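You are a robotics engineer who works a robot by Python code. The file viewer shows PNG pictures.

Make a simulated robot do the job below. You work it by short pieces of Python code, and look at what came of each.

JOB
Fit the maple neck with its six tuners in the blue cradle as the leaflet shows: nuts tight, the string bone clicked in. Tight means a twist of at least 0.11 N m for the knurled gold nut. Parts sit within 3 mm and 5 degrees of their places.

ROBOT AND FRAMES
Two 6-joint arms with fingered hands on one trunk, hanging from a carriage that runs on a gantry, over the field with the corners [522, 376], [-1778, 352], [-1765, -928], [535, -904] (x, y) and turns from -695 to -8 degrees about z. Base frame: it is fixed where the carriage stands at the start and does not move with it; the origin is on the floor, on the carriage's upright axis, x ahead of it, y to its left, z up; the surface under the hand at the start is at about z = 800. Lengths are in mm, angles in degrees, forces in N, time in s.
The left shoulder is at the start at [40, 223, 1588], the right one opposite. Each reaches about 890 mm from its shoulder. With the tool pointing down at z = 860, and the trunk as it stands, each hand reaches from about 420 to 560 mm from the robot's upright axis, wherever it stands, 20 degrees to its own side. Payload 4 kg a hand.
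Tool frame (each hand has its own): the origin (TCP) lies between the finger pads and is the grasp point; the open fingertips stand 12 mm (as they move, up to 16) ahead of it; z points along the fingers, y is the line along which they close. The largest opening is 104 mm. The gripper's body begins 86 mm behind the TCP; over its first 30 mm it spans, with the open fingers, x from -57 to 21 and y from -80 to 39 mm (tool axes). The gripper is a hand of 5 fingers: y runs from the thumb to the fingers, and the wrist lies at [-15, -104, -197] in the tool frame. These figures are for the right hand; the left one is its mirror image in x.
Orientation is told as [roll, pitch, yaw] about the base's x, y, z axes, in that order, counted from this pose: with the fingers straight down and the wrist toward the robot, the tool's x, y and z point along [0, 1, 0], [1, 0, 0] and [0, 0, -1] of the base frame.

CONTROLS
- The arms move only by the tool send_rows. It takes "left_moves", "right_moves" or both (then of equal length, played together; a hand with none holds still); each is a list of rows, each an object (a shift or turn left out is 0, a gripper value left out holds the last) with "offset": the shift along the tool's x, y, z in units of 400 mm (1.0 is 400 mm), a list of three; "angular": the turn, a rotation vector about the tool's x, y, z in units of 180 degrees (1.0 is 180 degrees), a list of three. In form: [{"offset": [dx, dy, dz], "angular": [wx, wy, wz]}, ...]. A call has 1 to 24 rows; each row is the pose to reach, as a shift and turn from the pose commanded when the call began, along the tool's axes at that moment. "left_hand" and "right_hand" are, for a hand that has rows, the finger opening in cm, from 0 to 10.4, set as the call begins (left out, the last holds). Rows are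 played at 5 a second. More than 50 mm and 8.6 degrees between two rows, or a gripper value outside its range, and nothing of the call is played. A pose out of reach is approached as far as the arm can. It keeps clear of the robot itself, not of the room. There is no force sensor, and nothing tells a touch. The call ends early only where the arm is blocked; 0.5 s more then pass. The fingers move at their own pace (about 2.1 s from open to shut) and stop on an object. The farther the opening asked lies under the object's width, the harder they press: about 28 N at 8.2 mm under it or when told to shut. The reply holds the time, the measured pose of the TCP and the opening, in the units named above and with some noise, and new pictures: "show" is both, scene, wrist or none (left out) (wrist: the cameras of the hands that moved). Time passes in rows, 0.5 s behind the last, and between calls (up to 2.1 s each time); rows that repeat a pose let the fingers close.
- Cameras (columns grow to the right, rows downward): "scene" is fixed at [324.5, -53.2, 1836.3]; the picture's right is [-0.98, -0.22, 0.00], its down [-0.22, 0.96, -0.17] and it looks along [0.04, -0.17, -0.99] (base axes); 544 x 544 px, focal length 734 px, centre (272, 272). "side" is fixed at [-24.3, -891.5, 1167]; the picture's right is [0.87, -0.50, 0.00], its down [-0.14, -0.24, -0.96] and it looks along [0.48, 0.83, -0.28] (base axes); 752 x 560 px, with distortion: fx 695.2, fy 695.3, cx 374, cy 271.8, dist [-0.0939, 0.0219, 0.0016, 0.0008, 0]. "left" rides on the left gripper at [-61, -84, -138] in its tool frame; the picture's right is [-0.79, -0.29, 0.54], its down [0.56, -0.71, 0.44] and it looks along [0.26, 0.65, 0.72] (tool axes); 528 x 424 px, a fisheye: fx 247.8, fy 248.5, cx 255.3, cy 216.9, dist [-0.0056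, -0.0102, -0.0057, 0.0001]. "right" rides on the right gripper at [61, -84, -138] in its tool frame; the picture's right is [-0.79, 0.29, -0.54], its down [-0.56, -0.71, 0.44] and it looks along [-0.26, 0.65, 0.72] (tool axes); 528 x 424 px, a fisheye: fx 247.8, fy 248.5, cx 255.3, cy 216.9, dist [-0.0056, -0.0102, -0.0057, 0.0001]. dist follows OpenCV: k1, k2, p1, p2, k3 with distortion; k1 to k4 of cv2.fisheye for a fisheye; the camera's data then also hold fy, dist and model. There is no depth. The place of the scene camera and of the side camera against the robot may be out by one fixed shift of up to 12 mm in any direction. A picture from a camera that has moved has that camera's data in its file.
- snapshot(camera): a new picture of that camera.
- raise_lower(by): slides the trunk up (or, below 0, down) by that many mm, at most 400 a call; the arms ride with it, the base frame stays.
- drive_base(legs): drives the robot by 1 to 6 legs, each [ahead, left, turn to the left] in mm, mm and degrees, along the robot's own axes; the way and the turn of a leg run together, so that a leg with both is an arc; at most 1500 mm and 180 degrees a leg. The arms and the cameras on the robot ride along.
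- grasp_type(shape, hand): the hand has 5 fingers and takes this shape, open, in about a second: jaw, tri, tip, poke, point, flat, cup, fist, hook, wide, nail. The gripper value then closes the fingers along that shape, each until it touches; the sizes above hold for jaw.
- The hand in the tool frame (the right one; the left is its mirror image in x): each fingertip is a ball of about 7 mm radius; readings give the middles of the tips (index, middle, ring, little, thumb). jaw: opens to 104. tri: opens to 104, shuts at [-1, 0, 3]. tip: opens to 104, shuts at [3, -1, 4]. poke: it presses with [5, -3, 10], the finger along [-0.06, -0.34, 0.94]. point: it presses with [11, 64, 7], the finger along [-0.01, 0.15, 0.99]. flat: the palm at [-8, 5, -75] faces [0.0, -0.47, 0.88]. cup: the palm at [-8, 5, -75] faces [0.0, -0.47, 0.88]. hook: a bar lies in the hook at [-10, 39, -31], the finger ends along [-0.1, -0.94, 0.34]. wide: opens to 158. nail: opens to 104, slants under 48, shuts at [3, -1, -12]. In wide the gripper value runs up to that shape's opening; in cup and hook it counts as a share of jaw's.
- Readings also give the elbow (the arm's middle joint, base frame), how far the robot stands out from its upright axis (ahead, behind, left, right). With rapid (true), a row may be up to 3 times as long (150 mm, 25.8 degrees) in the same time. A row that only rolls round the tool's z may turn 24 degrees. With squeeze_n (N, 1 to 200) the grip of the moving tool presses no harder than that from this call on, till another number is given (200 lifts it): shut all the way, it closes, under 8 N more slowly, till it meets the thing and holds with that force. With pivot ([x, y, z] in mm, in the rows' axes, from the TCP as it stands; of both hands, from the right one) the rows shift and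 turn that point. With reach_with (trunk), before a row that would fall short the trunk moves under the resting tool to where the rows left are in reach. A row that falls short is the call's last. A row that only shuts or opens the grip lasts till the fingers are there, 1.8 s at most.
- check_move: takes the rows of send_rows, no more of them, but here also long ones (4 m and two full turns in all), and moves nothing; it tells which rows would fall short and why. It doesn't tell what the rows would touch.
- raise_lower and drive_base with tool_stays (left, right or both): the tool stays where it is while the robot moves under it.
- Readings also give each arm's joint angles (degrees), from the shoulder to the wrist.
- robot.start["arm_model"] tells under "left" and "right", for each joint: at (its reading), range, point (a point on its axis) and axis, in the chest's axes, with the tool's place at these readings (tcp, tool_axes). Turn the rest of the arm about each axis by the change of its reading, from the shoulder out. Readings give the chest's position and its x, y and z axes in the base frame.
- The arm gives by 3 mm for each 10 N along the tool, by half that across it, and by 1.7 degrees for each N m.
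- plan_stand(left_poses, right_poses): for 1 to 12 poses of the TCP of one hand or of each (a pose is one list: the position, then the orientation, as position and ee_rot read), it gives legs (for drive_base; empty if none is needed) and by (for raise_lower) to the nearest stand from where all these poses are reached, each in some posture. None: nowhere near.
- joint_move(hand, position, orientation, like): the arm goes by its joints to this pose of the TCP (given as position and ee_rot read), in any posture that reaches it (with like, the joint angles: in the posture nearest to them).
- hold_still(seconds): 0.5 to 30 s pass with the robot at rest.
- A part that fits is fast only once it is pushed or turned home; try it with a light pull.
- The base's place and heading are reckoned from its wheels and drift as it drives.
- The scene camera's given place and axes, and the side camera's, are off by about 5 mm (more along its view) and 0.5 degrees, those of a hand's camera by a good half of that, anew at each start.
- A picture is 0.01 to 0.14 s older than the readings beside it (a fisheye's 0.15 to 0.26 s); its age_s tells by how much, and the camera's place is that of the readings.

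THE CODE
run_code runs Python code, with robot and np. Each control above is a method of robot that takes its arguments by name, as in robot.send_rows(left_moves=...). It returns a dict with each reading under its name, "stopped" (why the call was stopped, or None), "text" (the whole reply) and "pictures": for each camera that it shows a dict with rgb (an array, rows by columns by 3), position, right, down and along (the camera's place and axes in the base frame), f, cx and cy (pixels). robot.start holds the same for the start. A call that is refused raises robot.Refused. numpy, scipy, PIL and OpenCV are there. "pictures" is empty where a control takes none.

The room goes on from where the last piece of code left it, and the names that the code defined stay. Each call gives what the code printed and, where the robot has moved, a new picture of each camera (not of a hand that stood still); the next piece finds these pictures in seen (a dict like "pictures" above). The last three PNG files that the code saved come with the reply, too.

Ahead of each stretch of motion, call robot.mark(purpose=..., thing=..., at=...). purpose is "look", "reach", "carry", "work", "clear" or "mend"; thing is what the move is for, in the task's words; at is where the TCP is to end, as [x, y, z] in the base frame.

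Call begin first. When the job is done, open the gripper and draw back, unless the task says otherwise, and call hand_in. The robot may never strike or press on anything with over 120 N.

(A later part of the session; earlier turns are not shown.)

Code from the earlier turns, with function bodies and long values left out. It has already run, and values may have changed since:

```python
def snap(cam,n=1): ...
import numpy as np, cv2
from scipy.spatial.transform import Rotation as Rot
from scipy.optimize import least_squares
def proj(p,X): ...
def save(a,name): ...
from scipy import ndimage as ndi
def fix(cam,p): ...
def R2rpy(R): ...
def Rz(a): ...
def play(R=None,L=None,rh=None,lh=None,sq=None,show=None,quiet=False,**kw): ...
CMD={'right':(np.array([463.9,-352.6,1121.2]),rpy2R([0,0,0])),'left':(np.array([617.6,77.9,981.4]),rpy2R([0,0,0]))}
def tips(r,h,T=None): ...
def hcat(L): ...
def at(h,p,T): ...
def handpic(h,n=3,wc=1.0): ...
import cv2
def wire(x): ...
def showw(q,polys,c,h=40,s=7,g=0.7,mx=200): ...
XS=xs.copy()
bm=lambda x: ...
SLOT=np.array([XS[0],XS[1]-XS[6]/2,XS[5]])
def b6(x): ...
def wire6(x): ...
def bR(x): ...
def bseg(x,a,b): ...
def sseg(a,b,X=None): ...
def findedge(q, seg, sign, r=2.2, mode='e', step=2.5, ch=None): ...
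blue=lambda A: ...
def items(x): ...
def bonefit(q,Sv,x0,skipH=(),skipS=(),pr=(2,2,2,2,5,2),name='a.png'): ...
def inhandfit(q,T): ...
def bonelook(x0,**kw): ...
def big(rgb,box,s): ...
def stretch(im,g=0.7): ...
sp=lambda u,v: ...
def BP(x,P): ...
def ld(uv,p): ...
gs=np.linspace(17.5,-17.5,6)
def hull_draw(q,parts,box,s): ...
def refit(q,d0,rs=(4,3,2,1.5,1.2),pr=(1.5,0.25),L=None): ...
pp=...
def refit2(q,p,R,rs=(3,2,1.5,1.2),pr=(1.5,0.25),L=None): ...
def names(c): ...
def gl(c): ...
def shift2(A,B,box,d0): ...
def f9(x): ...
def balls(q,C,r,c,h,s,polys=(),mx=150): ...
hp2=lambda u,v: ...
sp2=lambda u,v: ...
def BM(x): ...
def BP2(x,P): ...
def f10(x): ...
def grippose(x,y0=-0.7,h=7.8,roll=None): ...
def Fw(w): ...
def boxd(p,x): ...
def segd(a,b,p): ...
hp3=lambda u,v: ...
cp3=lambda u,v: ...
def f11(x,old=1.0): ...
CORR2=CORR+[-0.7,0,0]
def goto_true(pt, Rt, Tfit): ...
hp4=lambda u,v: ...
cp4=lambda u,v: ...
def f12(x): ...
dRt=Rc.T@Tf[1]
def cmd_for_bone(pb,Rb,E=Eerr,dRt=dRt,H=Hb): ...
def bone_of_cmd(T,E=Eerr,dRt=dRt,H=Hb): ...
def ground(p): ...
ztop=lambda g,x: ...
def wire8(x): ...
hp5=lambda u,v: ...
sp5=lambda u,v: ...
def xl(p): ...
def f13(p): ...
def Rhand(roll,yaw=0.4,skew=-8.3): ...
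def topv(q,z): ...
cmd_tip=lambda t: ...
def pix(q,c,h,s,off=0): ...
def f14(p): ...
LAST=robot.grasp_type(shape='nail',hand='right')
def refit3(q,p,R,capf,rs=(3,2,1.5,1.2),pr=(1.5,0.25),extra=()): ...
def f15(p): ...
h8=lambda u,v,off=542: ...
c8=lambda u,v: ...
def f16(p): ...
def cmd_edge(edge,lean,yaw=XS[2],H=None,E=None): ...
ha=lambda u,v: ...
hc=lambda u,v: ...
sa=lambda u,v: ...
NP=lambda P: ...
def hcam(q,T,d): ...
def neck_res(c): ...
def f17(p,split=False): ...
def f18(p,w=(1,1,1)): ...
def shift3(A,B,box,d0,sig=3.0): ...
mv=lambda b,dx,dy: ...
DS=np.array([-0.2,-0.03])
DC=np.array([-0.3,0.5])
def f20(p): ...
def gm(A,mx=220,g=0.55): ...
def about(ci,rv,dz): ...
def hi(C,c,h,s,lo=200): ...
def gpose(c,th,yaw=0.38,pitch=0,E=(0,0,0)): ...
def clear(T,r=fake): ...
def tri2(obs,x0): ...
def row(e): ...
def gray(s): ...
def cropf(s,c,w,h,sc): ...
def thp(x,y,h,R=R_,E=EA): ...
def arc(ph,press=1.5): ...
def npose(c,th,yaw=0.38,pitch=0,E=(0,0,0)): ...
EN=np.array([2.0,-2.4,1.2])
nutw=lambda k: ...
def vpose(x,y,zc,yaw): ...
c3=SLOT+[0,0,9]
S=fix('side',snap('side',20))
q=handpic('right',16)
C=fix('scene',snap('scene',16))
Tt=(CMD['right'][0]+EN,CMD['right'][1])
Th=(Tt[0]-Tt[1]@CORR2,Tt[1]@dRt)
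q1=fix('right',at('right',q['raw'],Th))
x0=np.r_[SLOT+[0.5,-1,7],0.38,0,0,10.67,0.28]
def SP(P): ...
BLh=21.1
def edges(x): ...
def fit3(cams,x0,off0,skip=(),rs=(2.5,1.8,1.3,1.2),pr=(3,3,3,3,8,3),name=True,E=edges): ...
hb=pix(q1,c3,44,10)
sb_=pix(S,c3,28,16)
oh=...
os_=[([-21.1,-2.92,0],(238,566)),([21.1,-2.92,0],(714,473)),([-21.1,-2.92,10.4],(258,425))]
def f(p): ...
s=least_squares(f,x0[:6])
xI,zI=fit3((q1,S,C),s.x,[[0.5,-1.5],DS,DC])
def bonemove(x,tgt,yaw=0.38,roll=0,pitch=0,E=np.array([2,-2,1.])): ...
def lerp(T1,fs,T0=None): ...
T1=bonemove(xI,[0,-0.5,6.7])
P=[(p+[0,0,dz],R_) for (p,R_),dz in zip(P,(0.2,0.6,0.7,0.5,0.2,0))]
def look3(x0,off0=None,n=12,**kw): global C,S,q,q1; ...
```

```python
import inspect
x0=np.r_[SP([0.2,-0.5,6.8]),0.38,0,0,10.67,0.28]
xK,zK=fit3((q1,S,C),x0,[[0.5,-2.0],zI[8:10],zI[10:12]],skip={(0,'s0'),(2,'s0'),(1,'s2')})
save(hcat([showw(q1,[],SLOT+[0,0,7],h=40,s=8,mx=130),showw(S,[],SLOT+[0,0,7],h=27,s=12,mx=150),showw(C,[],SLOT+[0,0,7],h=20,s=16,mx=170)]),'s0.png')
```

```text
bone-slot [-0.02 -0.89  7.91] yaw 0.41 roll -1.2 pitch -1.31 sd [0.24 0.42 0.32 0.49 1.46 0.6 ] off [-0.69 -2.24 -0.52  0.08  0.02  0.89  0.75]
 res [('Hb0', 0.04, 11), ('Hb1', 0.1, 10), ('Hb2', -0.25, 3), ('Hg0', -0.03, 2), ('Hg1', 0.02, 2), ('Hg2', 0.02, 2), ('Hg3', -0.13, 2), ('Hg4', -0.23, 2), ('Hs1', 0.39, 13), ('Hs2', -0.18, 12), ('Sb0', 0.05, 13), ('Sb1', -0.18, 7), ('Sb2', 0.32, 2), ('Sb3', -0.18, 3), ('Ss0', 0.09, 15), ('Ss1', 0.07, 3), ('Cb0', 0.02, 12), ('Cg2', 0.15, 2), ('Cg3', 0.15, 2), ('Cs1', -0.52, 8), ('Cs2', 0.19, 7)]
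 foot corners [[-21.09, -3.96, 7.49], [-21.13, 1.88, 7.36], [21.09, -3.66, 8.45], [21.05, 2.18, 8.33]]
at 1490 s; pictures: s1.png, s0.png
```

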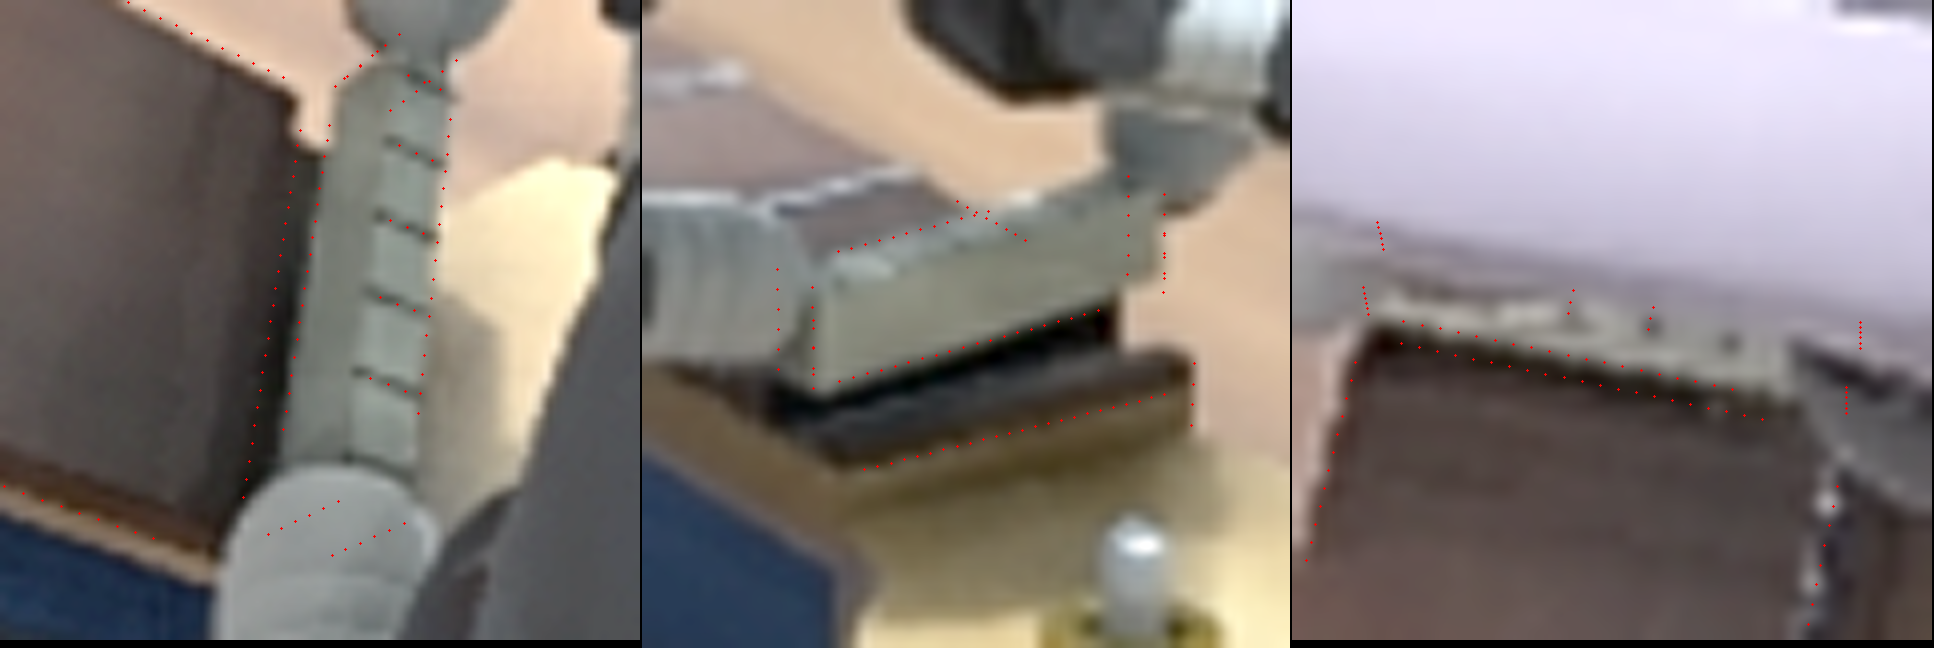

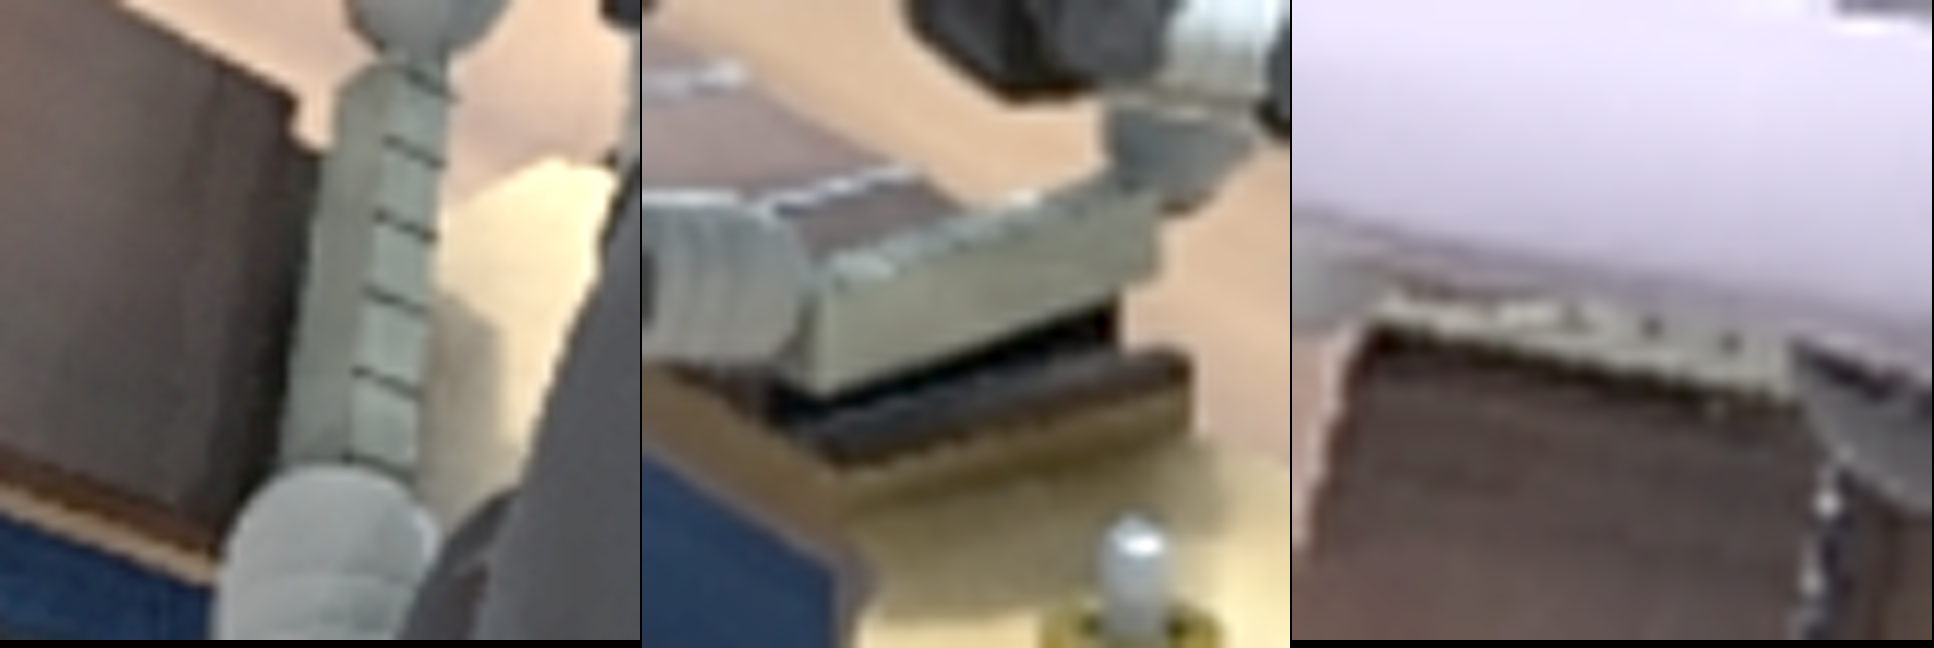

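```python
T1=bonemove(xK,[0,-0.4,4.7],yaw=0.38,roll=-0.6,pitch=-0.3)
print(T1[0]-CMD['right'][0],R2rpy(T1[1]))
robot.mark(purpose='carry',thing='string bone',at=[float(v) for v in T1[0]])
play(R=lerp(T1,[0.35,0.7,1.0]),quiet=True)
print(LAST['text'][:600])
xL,zL=look3(np.r_[SP([0,-0.4,4.7]),0.38,-0.6,-0.3,10.67,0.28],zK[6:12].reshape(3,2),skip={(0,'s0'),(2,'s0'),(1,'s2')})
```

```text
[-0.03  0.51 -3.24] [ 1.15 -3.84 -9.07]
clock: 1490.8
left_position: [480.5, 384.9, 1010.0]
left_ee_rot: [0.0, 0.0, 0.2]
left_gripper_width: 70.9
left_shape: tri
left_fingertips: [[-8.8, 43.5, 4.6], [9.7, 42.8, 4.5], [26.2, -7.3, -56.4], [41.6, -9.9, -61.5], [0.7, -44.3, 2.6]]
left_joint angles: [-8.6, 5.2, 0.0, 123.2, 3.8, -77.4, 3.0]
left_elbow: [78.4, 350.0, 1103.9]
right_position: [423.2, -276.8, 842.7]
right_ee_rot: [1.0, -4.0, -9.1]
right_gripper_width: 38.2
right_shape: nail
right_fingertips: [[8.2, 23.5, -13.0], [-10.1, -2.1, -55.6], [-26.8, -6.1, -61.7], [-43.4, -7.9, -68.6], [0.1, -26.7, -13.4]]
right_joint angles: [-21.6,
bone-slot [ 0.31 -1.2   3.31] yaw -0.80 roll -3.4 pitch 2.00 sd [0.22 0.39 0.31 0.47 1.37 0.49] off [-1.24 -1.67 -0.49 -0.05 -0.23  0.81  1.85]
 res [('Hb0', 0.07, 12), ('Hb1', 0.14, 11), ('Hb2', -0.22, 3), ('Hg0', 0.04, 2), ('Hg1', -0.05, 2), ('Hg2', 0.06, 2), ('Hg3', -0.08, 2), ('Hg4', -0.03, 2), ('Hs1', 0.16, 13), ('Hs2', -0.21, 12), ('Sb0', 0.05, 13), ('Sb1', -0.0, 8), ('Sb2', 0.05, 2), ('Sb3', -0.02, 3), ('Ss0', -0.02, 15), ('Ss1', 0.02, 3), ('Cb0', 0.0, 12), ('Cg2', -0.1, 2), ('Cg3', 0.05, 2), ('Cs1', -0.22, 8), ('Cs2', 0.29, 7)]
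 foot corners [[-20.81, -3.82, 4.22], [-20.74, 2.01, 3.87], [21.36, -4.41, 2.75], [21.43, 1.42, 2.4]]
at 1491 s; pictures: scene, right, side, s0.png, s1.png
```

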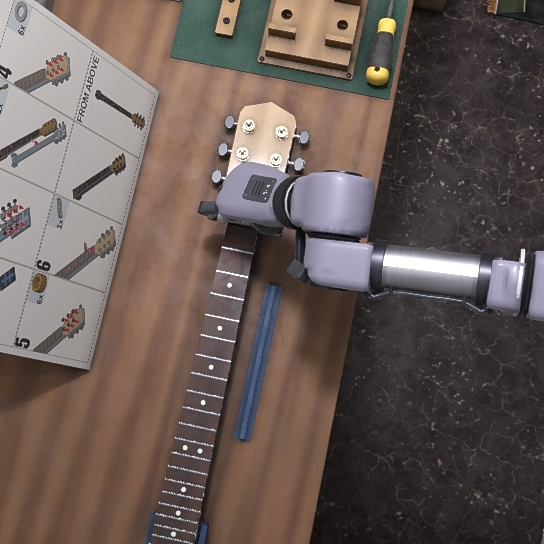

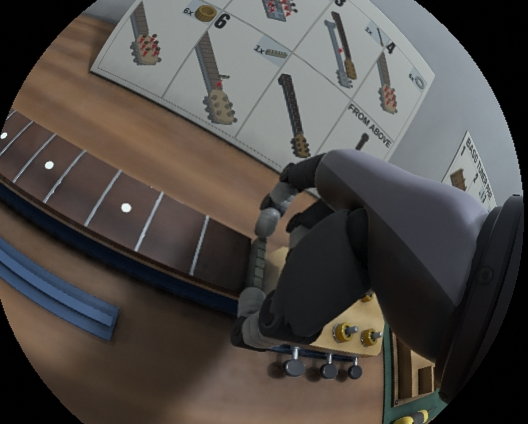

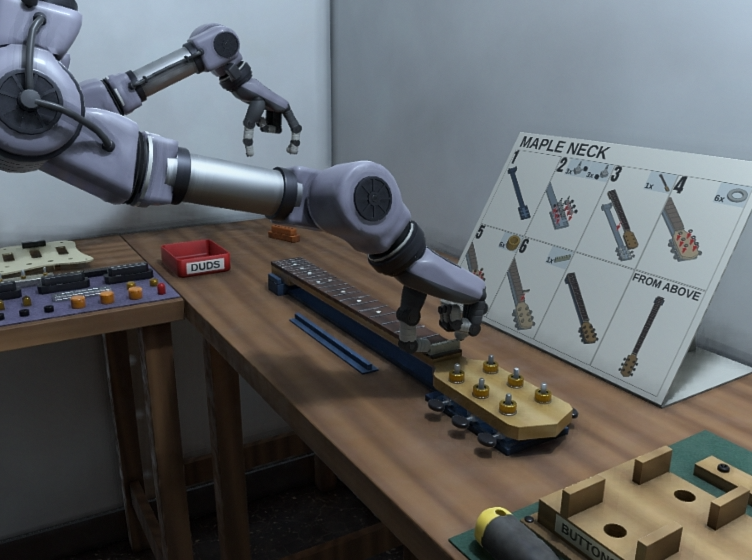

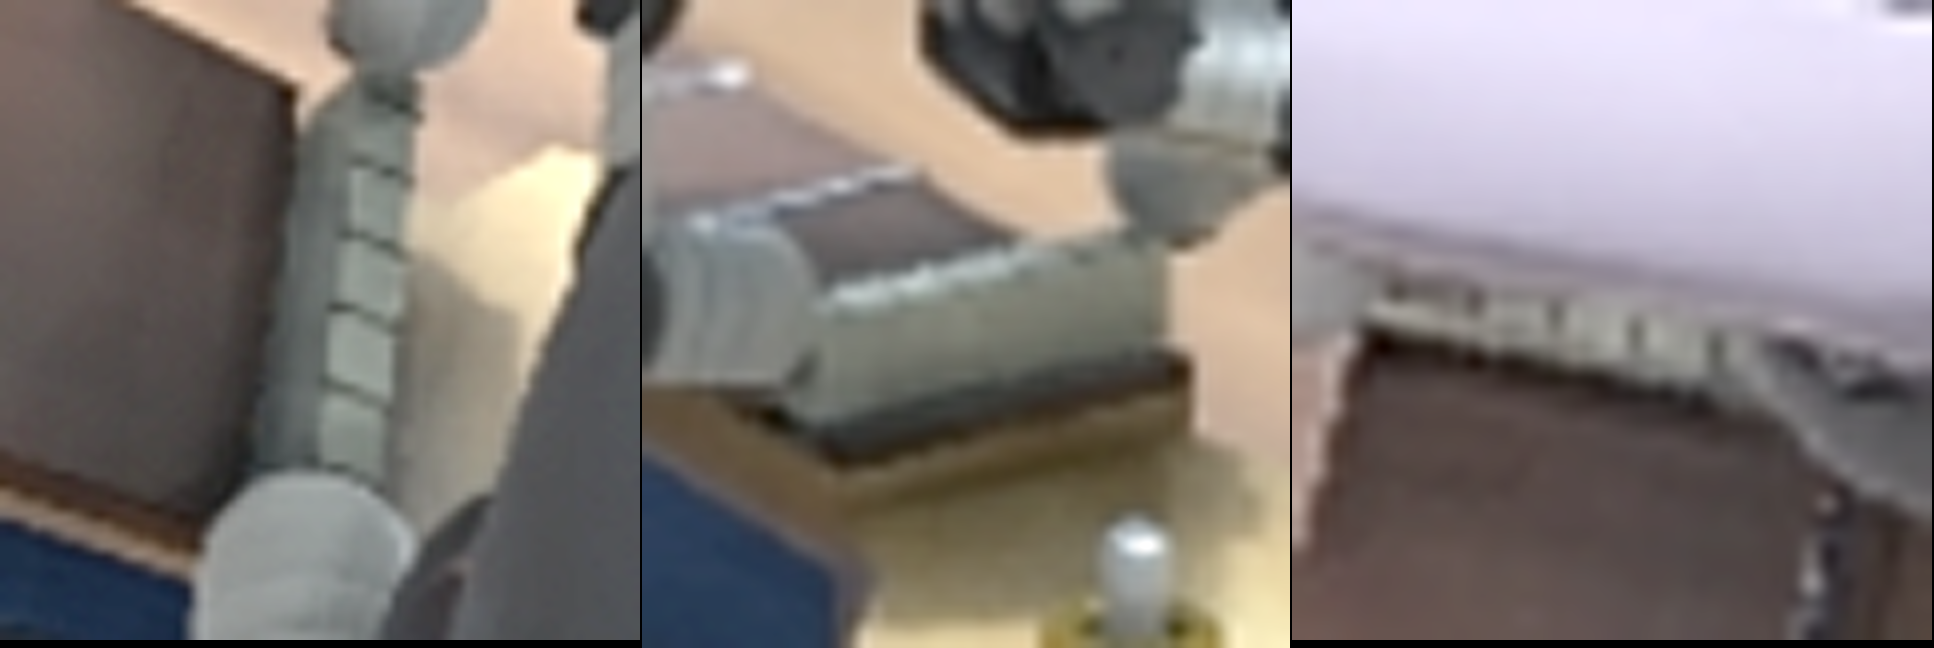

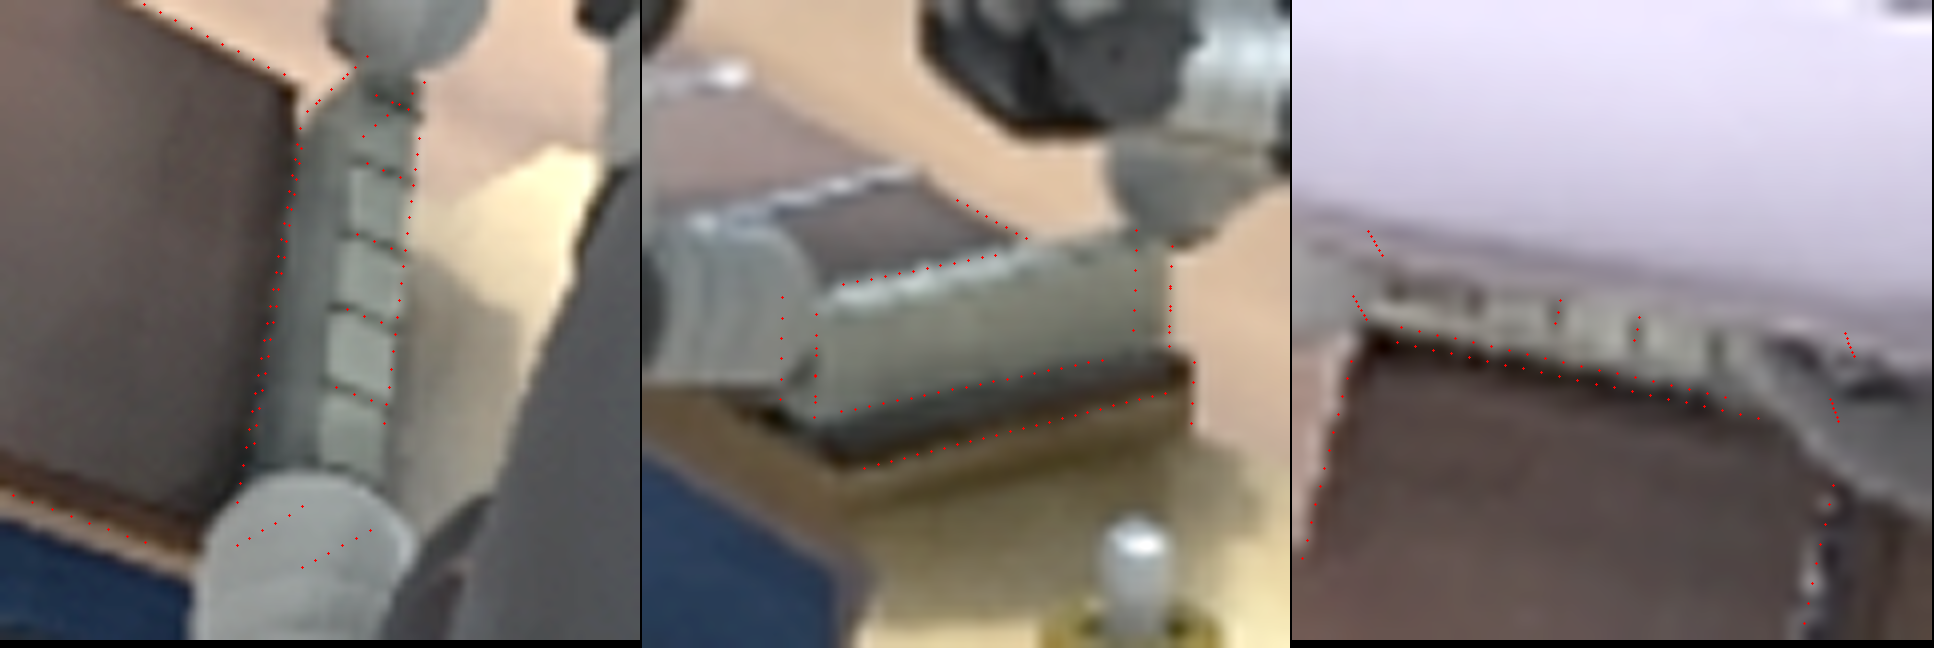

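```python
save(hcat([showw(q1,[],SLOT+[5,0,8],h=36,s=13,mx=130),showw(S,[],SLOT+[0,0,7],h=26,s=18,mx=150)]),'s2.png')
print(gs,BLh)
print(LAST['right_fingertips'],LAST['right_gripper_width'])
```

```text
[ 17.5  10.5   3.5  -3.5 -10.5 -17.5] 21.1
[[8.2, 23.5, -13.0], [-10.1, -2.1, -55.6], [-26.8, -6.1, -61.7], [-43.4, -7.9, -68.6], [0.1, -26.7, -13.4]] 38.2
at 1491 s; pictures: s2.png
```

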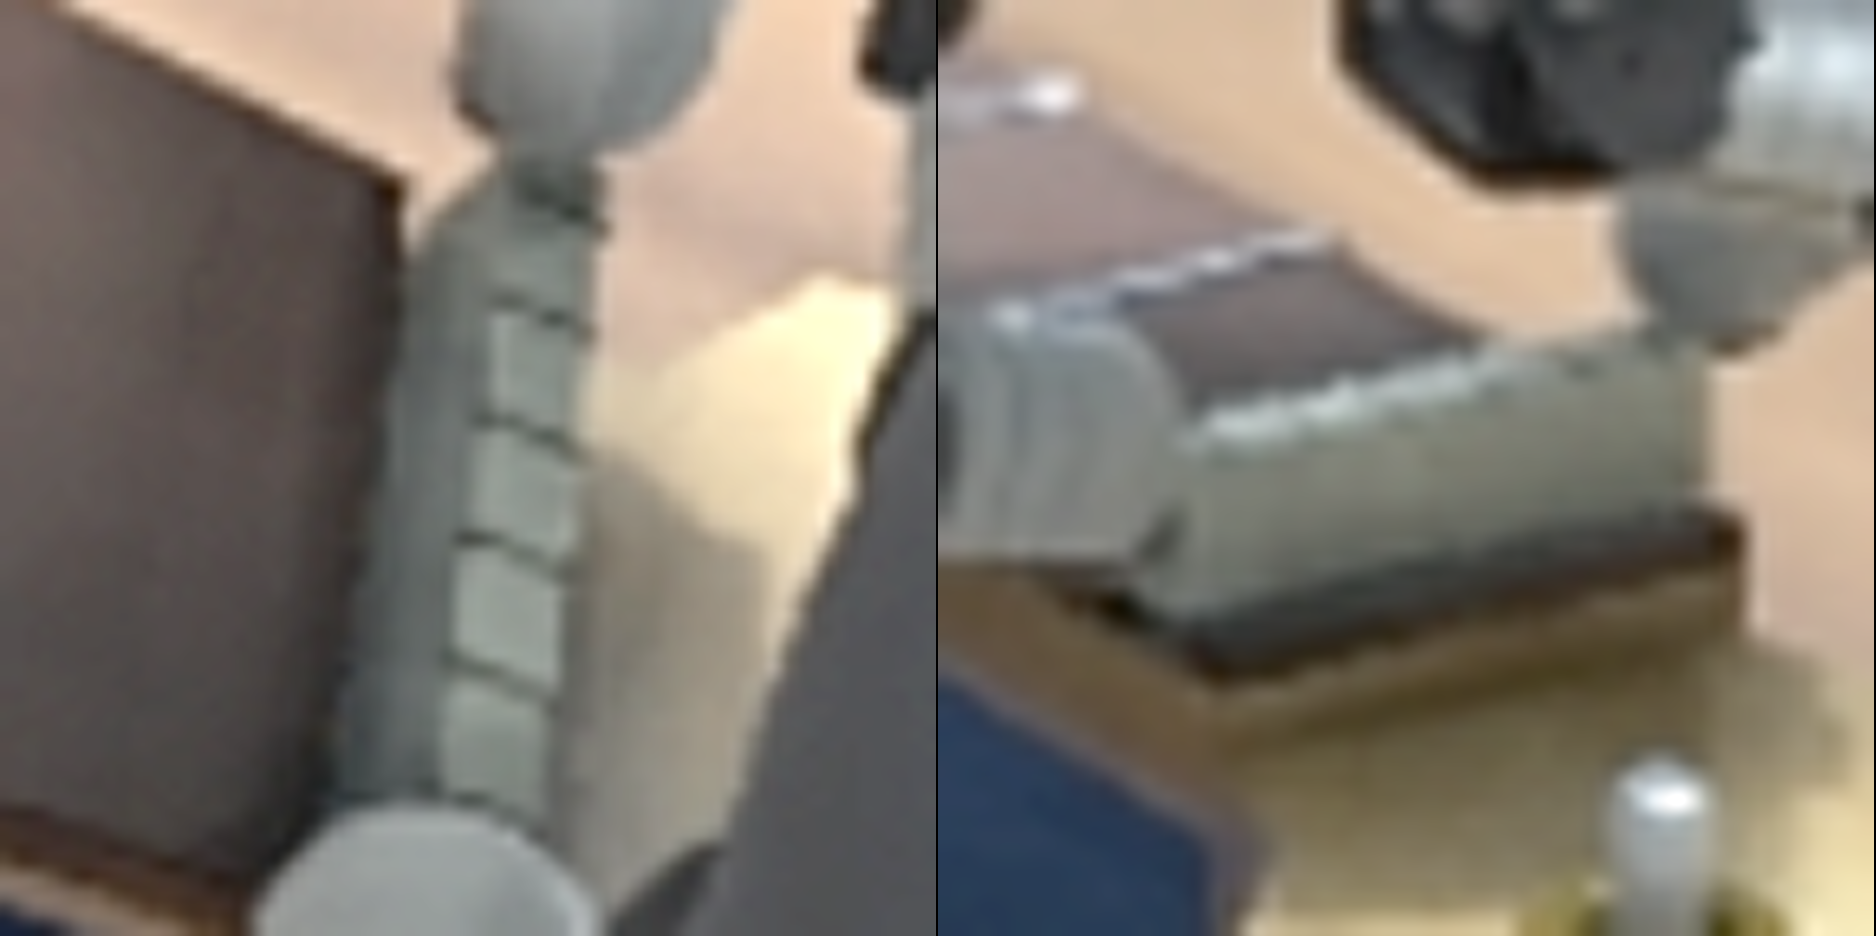

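```python
def edgesT(x):
    B=lambda a,b:BP2(x,[a,b]); Z=lambda a,b:SP([a,b])
    H=[('bt',B([-15,2.92,10.55],[9,2.92,10.62]),'e'),('b1',B([-12,-2.92,10.55],[15,-2.92,10.55]),'e'),('b2',B([BLh,2.92,3.5],[BLh,2.92,7.5]),'e')]
    H+=[('g%d'%i,B([g,-1.6,10.5],[g,1.6,10.5]),'l') for i,g in enumerate(gs[:5])]
    H+=[('s0',Z([-18,3.56,5.64],[17,3.56,5.64]),'e'),('s1',Z([21.53,6,5.64],[21.9,36,5.64]),'e'),('s2',Z([-21.55,8,0],[-21.9,36,0]),'e')]
    Sd=[('bf',B([-18,-2.92,10.45],[0,-2.92,10.67]),'e'),('b1',B([-14,2.92,10.55],[4,2.92,10.6]),'e'),('b4',B([10,2.92,10.6],[18,2.92,10.45]),'e'),('b2',B([BLh,-2.92,2.5],[BLh,-2.92,8]),'e'),('b3',B([-BLh,-2.92,2.5],[-BLh,-2.92,7]),'e')]
    Sd+=[('s0',Z([-18,-8.37,0],[18,-8.37,0]),'e'),('s1',Z([21.5,-8.37,2.5],[21.5,-8.37,-4]),'e'),('s2',Z([21.7,14,5.64],[21.9,32,5.64]),'e')]
    Cc=[('b0',B([-11,2.92,0],[18,2.92,0]),'e')]+[('g%d'%i,B([g,-0.5,10.5],[g,1.5,10.5]),'l') for i,g in enumerate(gs[:5])]
    Cc+=[('s1',Z([21.55,6,5.64],[21.8,24,5.64]),'e'),('s2',Z([-21.6,8,5.64],[-21.8,24,5.64]),'e')]
    return H,Sd,Cc
xM,zM=fit3((q1,S,C),np.r_[SP([0,-0.6,3.5]),0.38,-0.6,1,10.67,0.28],zL[6:12].reshape(3,2),E=edgesT,rs=(1.8,1.3,1.2,1.2))
xM2,zM2=fit3((q1,S,C),xM,zL[6:12].reshape(3,2),E=edgesT,rs=(1.3,1.2,1.2),skip={(2,'b0'),(1,'bf')})
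```

```text
bone-slot [ 0.35 -0.9   3.23] yaw -0.56 roll -2.9 pitch 1.85 sd [0.18 0.28 0.19 0.49 1.45 0.45] off [-0.62 -1.49 -0.39 -0.19 -0.24  0.58  1.71]
 res [('Hbt', -0.14, 10), ('Hb1', 0.39, 11), ('Hb2', -0.22, 2), ('Hg0', 0.09, 2), ('Hg1', -0.06, 2), ('Hg2', 0.04, 2), ('Hg3', -0.06, 2), ('Hg4', -0.01, 2), ('Hs0', -0.04, 12), ('Hs1', 0.17, 13), ('Hs2', -0.28, 12), ('Sbf', 0.07, 8), ('Sb1', -0.13, 8), ('Sb4', 0.2, 4), ('Sb2', -0.01, 3), ('Sb3', -0.1, 2), ('Ss0', -0.14, 15), ('Ss1', -0.07, 3), ('Ss2', -0.15, 7), ('Cb0', -0.03, 12), ('Cg0', -0.1, 2), ('Cg1', -0.15, 2), ('Cg2', -0.05, 2), ('Cg3', 0.05, 2), ('Cg4', 0.15, 2), ('Cs1', -0.16, 8), ('Cs2', 0.34, 7)]
 foot corners [[-20.76, -3.61, 4.05], [-20.72, 2.22, 3.76], [21.41, -4.02, 2.69], [21.46, 1.81, 2.4]]
bone-slot [ 0.39 -0.6   3.07] yaw -0.39 roll -0.6 pitch 1.75 sd [0.19 0.39 0.23 0.56 2.23 0.49] off [-0.68 -1.6  -0.38 -0.19 -0.25  0.77  1.58]
 res [('Hbt', -0.08, 10), ('Hb1', 0.23, 11), ('Hb2', -0.59, 1), ('Hg0', 0.08, 2), ('Hg1', 0.0, 2), ('Hg2', 0.08, 2), ('Hg3', -0.11, 2), ('Hg4', -0.04, 2), ('Hs0', -0.01, 13), ('Hs1', 0.16, 13), ('Hs2', -0.26, 12), ('Sb1', -0.06, 8), ('Sb4', 0.22, 4), ('Sb2', -0.06, 3), ('Sb3', -0.06, 2), ('Ss0', -0.13, 15), ('Ss1', -0.08, 3), ('Ss2', -0.11, 7), ('Cg0', -0.02, 2), ('Cg1', -0.16, 2), ('Cg2', -0.06, 2), ('Cg3', 0.04, 2), ('Cg4', 0.15, 2), ('Cs1', -0.21, 8), ('Cs2', 0.33, 7)]
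 foot corners [[-20.72, -3.37, 3.75], [-20.68, 2.47, 3.69], [21.46, -3.66, 2.46], [21.5, 2.18, 2.4]]
at 1491 s; pictures: s1.png
```

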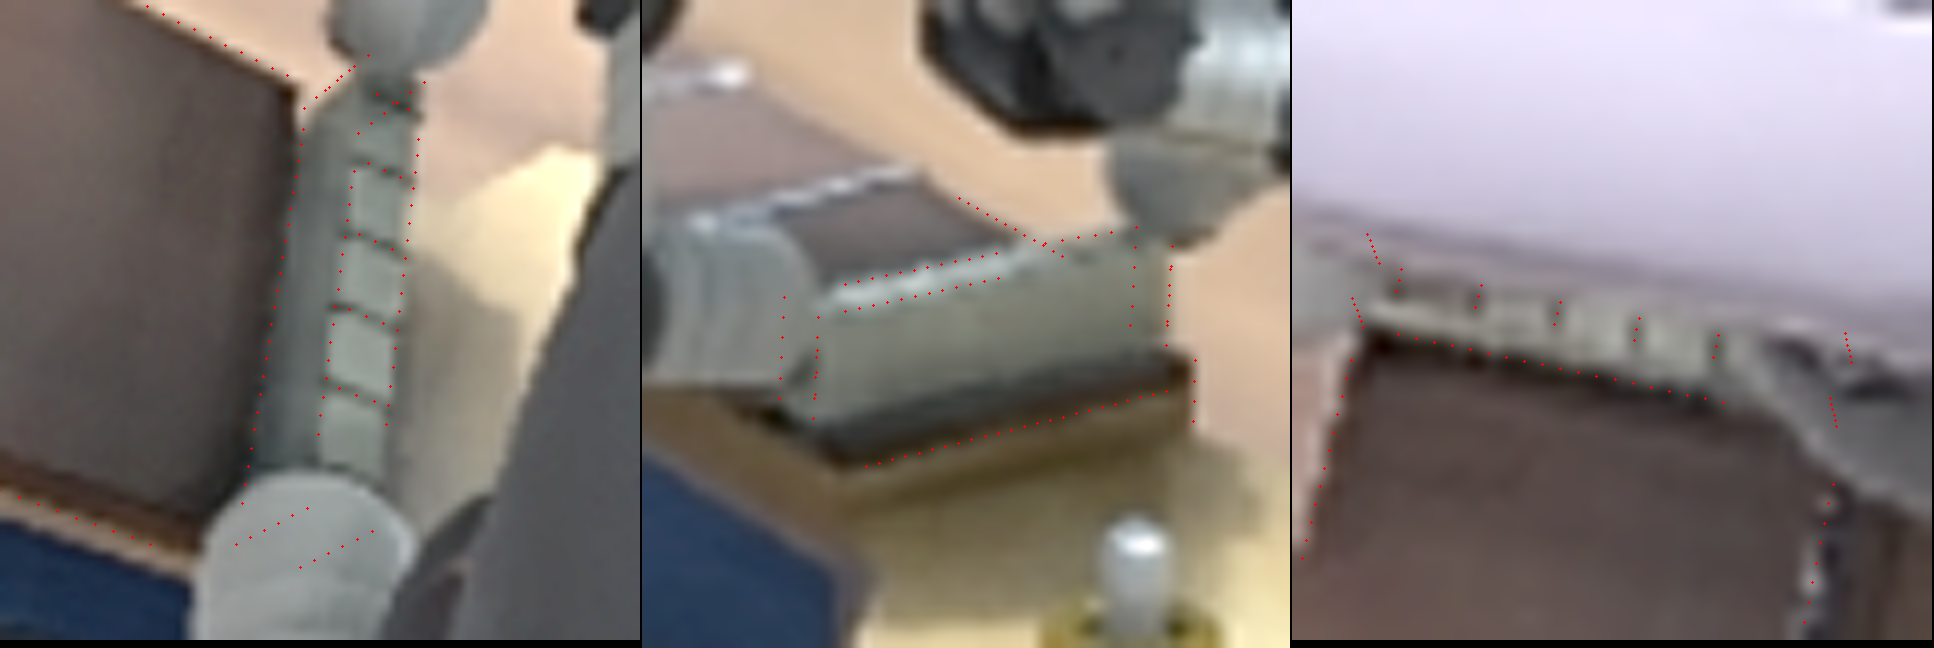

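```python
rs_=[robot.snapshot(camera='right') for i in range(16)]
print(np.mean([r['right_gripper_width'] for r in rs_]).round(2),np.std([r['right_gripper_width'] for r in rs_]).round(2))
ft=np.mean([r['right_fingertips'] for r in rs_],0); print(ft.round(2)); pp=np.mean([r['right_position'] for r in rs_],0); print(pp.round(2),CMD['right'][0].round(2),np.mean([r['right_ee_rot'] for r in rs_],0).round(2),R2rpy(CMD['right'][1]))
tips=CMD['right'][0]+EN+ft[[0,4]]@CMD['right'][1].T
print(((tips-SLOT)@Rz(XS[2])).round(2))
qo,So,Co=q1,S,C
xN,zN=look3(xM2,zM2[6:12].reshape(3,2),n=16,E=edgesT,rs=(1.3,1.2,1.2),skip={(2,'b0'),(1,'bf')})
save(hcat([balls(q1,tips,7,SLOT+[0,0,7],52,8,wire8(xN),mx=130),balls(S,tips,7,SLOT+[0,0,7],32,13,wire8(xN)+wire(XS))]),'s2.png')
```

```text
Traceback (most recent call last):
  File "code518", line 2, in <module>
    print(np.mean([r['right_gripper_width'] for r in rs_]).round(2),np.std([r['right_gripper_width'] for r in rs_]).round(2))
                   ~^^^^^^^^^^^^^^^^^^^^^^^
KeyError: 'right_gripper_width'
at 1491 s; pictures: none, as the robot has not moved
```

```python
ft=np.array(LAST['right_fingertips'])
tips=CMD['right'][0]+EN+ft[[0,4]]@CMD['right'][1].T
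print(((tips-SLOT)@Rz(XS[2])).round(2))
qo,So,Co=q1,S,C
xN,zN=look3(xM2,zM2[6:12].reshape(3,2),n=16,E=edgesT,rs=(1.3,1.2,1.2),skip={(2,'b0'),(1,'bf')})
save(hcat([balls(q1,tips,7,SLOT+[0,0,7],52,8,wire8(xN),mx=130),balls(S,tips,7,SLOT+[0,0,7],32,13,wire8(xN)+wire(XS))]),'s2.png')
```

```text
[[ 24.89   2.75  17.31]
 [-25.86   2.99  14.18]]
bone-slot [ 0.4  -0.5   3.07] yaw -0.36 roll -0.0 pitch 1.71 sd [0.19 0.38 0.22 0.56 2.18 0.48] off [-0.68 -1.61 -0.36 -0.2  -0.25  0.73  1.56]
 res [('Hbt', -0.05, 10), ('Hb1', 0.2, 11), ('Hb2', -0.68, 1), ('Hg0', 0.08, 2), ('Hg1', -0.01, 2), ('Hg2', 0.05, 2), ('Hg3', -0.09, 2), ('Hg4', -0.03, 2), ('Hs0', -0.0, 13), ('Hs1', 0.14, 13), ('Hs2', -0.24, 12), ('Sb1', -0.06, 8), ('Sb4', 0.22, 4), ('Sb2', -0.06, 3), ('Sb3', -0.03, 2), ('Ss0', -0.14, 15), ('Ss1', -0.09, 3), ('Ss2', -0.11, 7), ('Cg0', -0.02, 2), ('Cg1', -0.16, 2), ('Cg2', -0.06, 2), ('Cg3', 0.04, 2), ('Cg4', 0.14, 2), ('Cs1', -0.19, 8), ('Cs2', 0.32, 7)]
 foot corners [[-20.71, -3.28, 3.7], [-20.67, 2.56, 3.7], [21.47, -3.55, 2.44], [21.51, 2.29, 2.43]]
at 1491 s; pictures: s0.png, s1.png, s2.png
```

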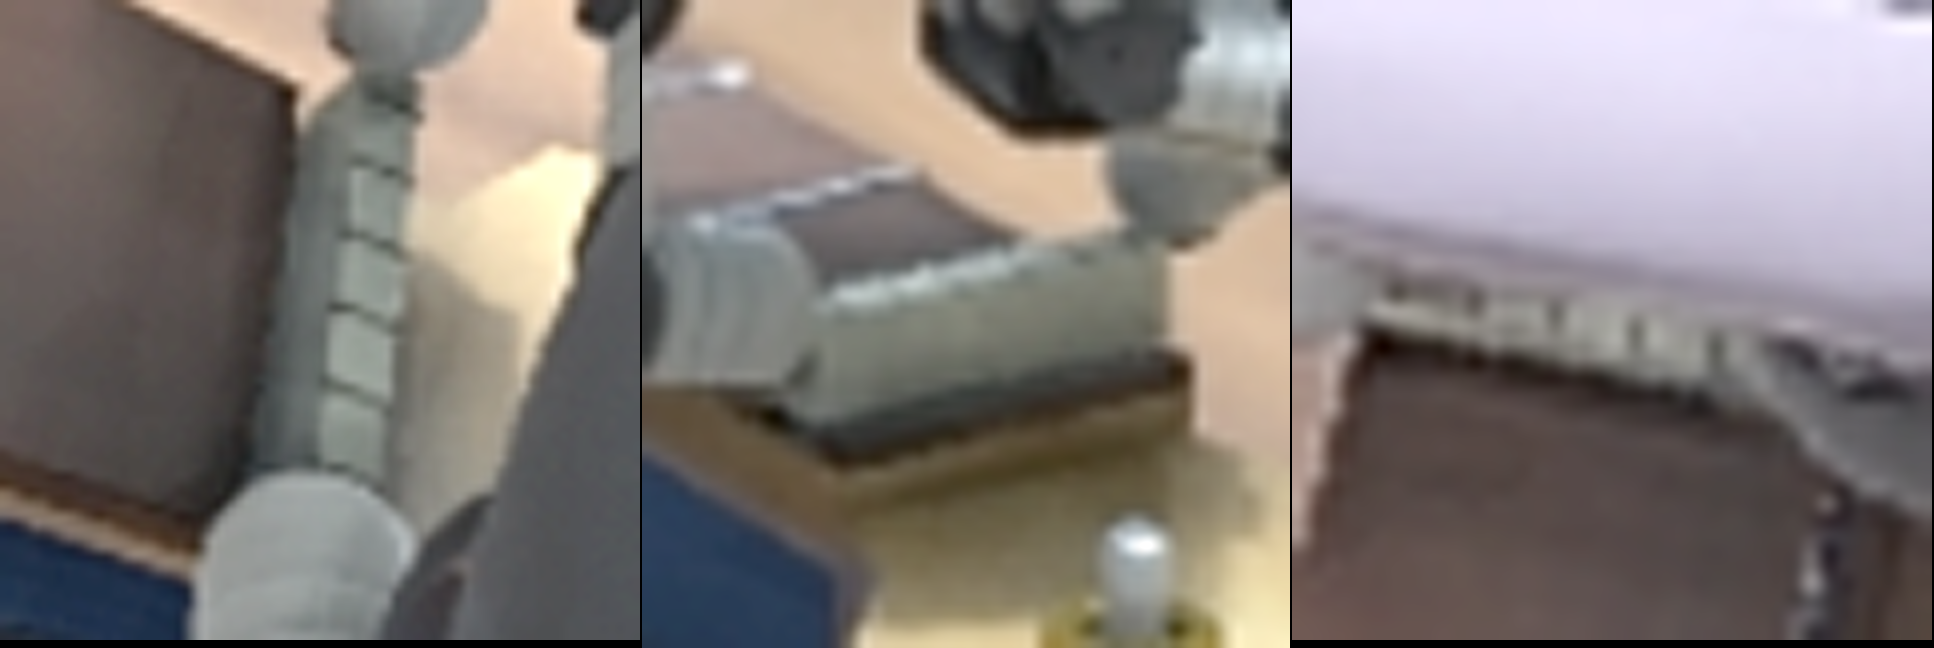

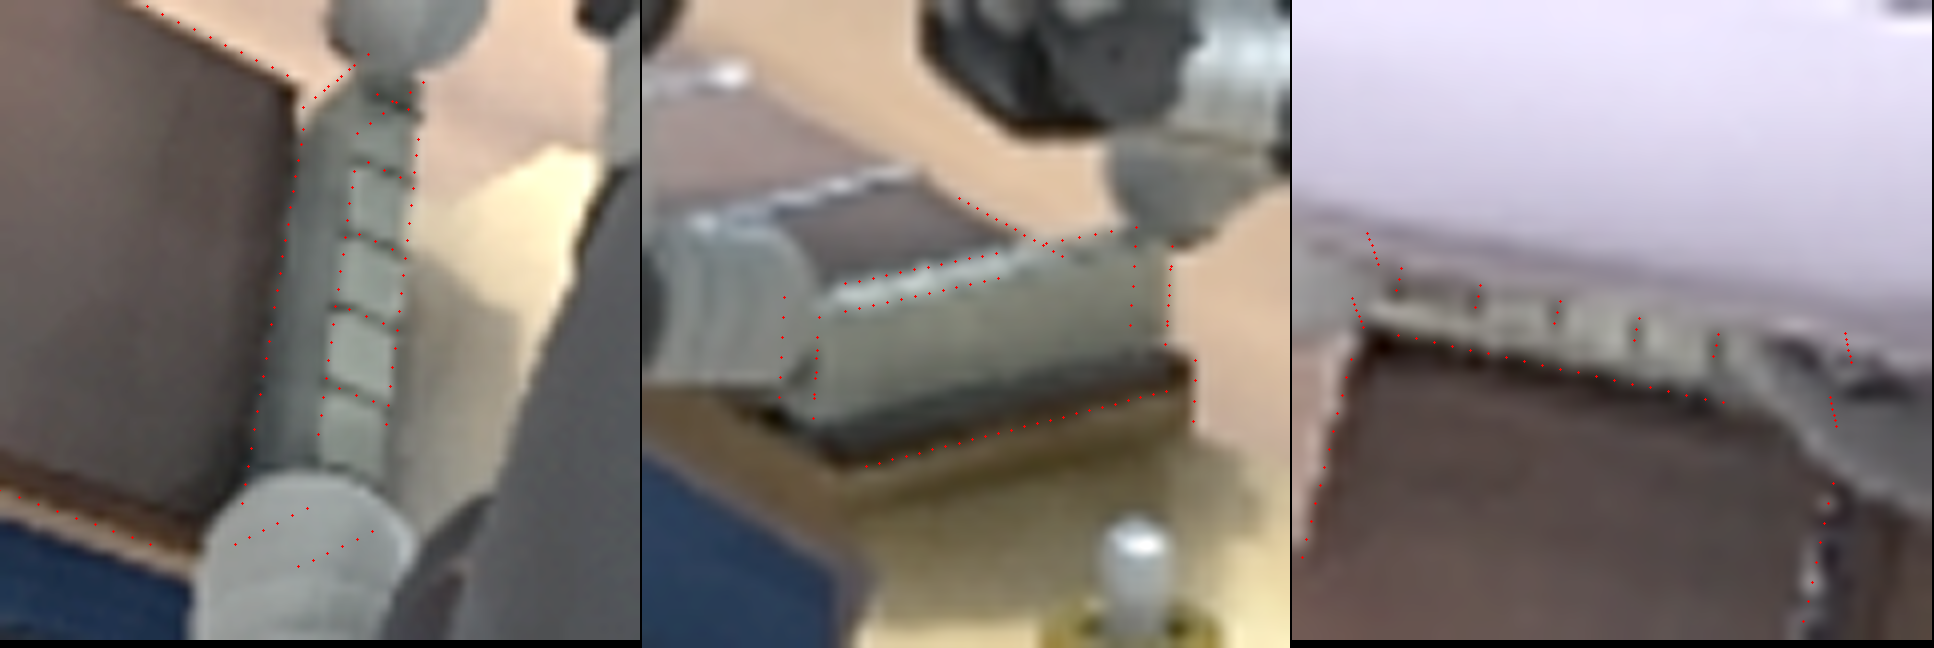

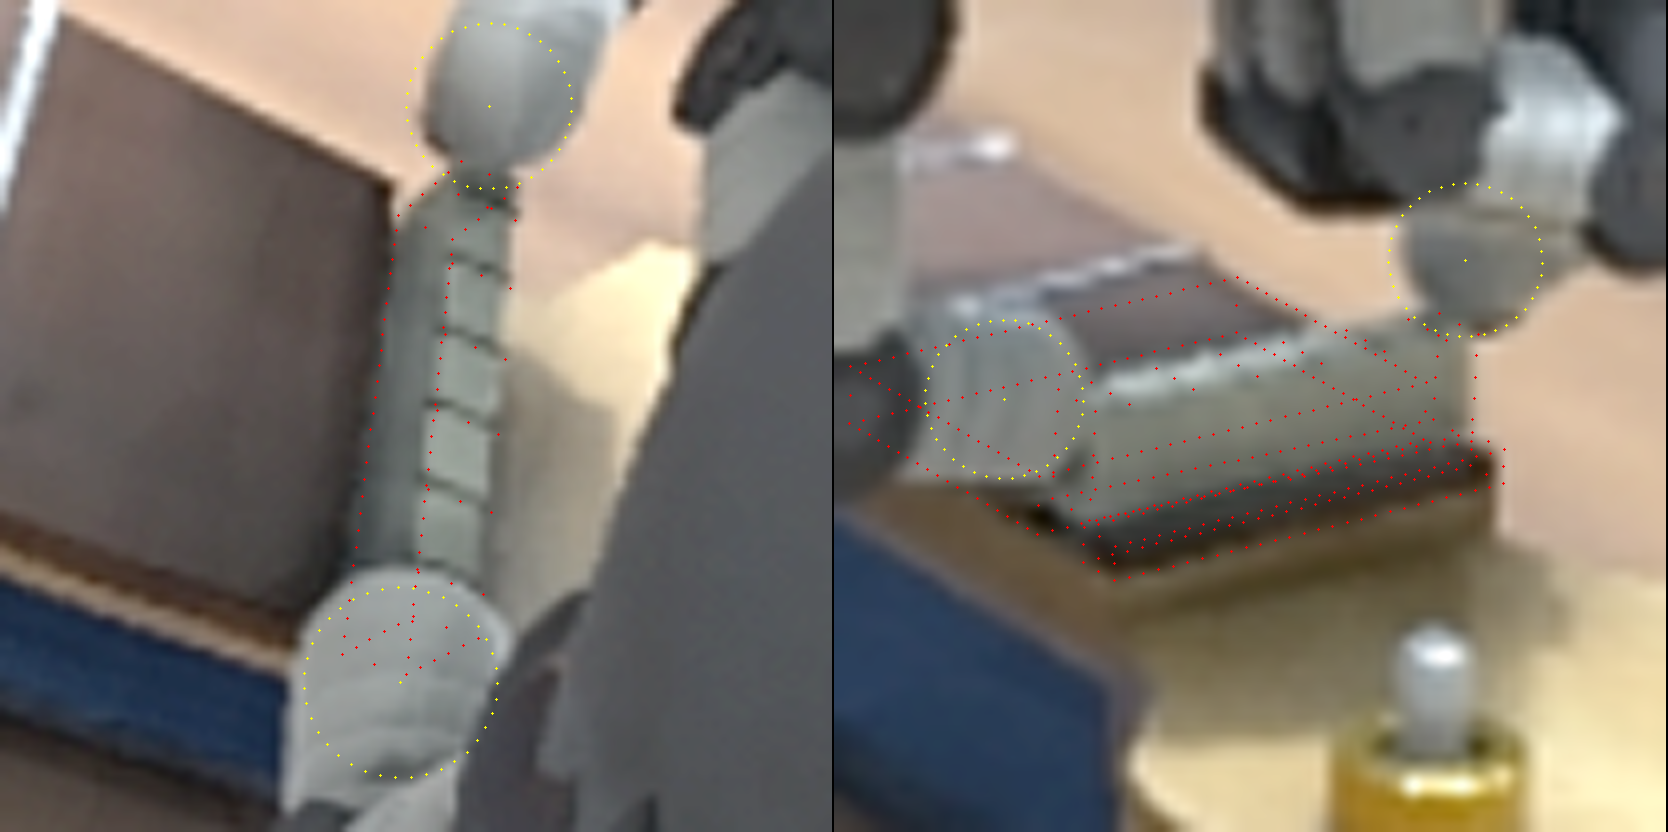

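```python
p0,R0_=CMD['right']
P=[(p0+np.array(d),R0_) for d in ([0,0.5,0],[0,0.55,-0.6],[0,0.55,-1.3],[0,0.55,-2.0])]
robot.mark(purpose='carry',thing='string bone',at=[float(v) for v in P[-1][0]])
play(R=P,quiet=True)
print(LAST['right_position'],LAST['right_gripper_width'],LAST['right_fingertips'])
x0=xN.copy(); x0[:3]+=[0,0.5,-2.0]
xO,zO=look3(x0,zN[6:12].reshape(3,2),n=14,E=edgesT,rs=(2,1.5,1.2,1.2),skip={(2,'b0'),(1,'bf'),(0,'b2')})
```

```text
[424.0, -276.4, 842.0] 37.6 [[8.2, 24.5, -11.6], [-10.1, -2.1, -55.6], [-26.8, -6.1, -61.7], [-43.4, -7.9, -68.6], [0.1, -26.7, -13.4]]
bone-slot [ 0.25 -0.89  2.69] yaw -1.35 roll -8.1 pitch 2.29 sd [0.21 0.46 0.3  0.61 2.78 0.61] off [-1.8  -0.93 -0.39 -0.09 -0.15  0.71  1.04]
 res [('Hbt', -0.17, 10), ('Hb1', 0.13, 11), ('Hg0', -0.32, 2), ('Hg1', 0.12, 2), ('Hg2', 0.01, 2), ('Hg3', 0.1, 2), ('Hg4', -0.05, 2), ('Hs0', -0.04, 13), ('Hs1', 0.56, 13), ('Hs2', -0.48, 12), ('Sb1', 0.37, 8), ('Sb4', -0.61, 4), ('Sb2', 0.16, 3), ('Sb3', -0.54, 2), ('Ss0', 0.0, 15), ('Ss1', -0.05, 3), ('Ss2', -0.03, 7), ('Cg0', 0.0, 1), ('Cg1', -0.1, 1), ('Cg2', 0.05, 2), ('Cg3', -0.0, 2), ('Cg4', 0.1, 2), ('Cs1', -0.31, 8), ('Cs2', 0.26, 7)]
 foot corners [[-20.88, -3.28, 3.94], [-20.78, 2.5, 3.12], [21.27, -4.28, 2.25], [21.38, 1.5, 1.43]]
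at 1492 s; pictures: scene, side, s0.png, s1.png
```

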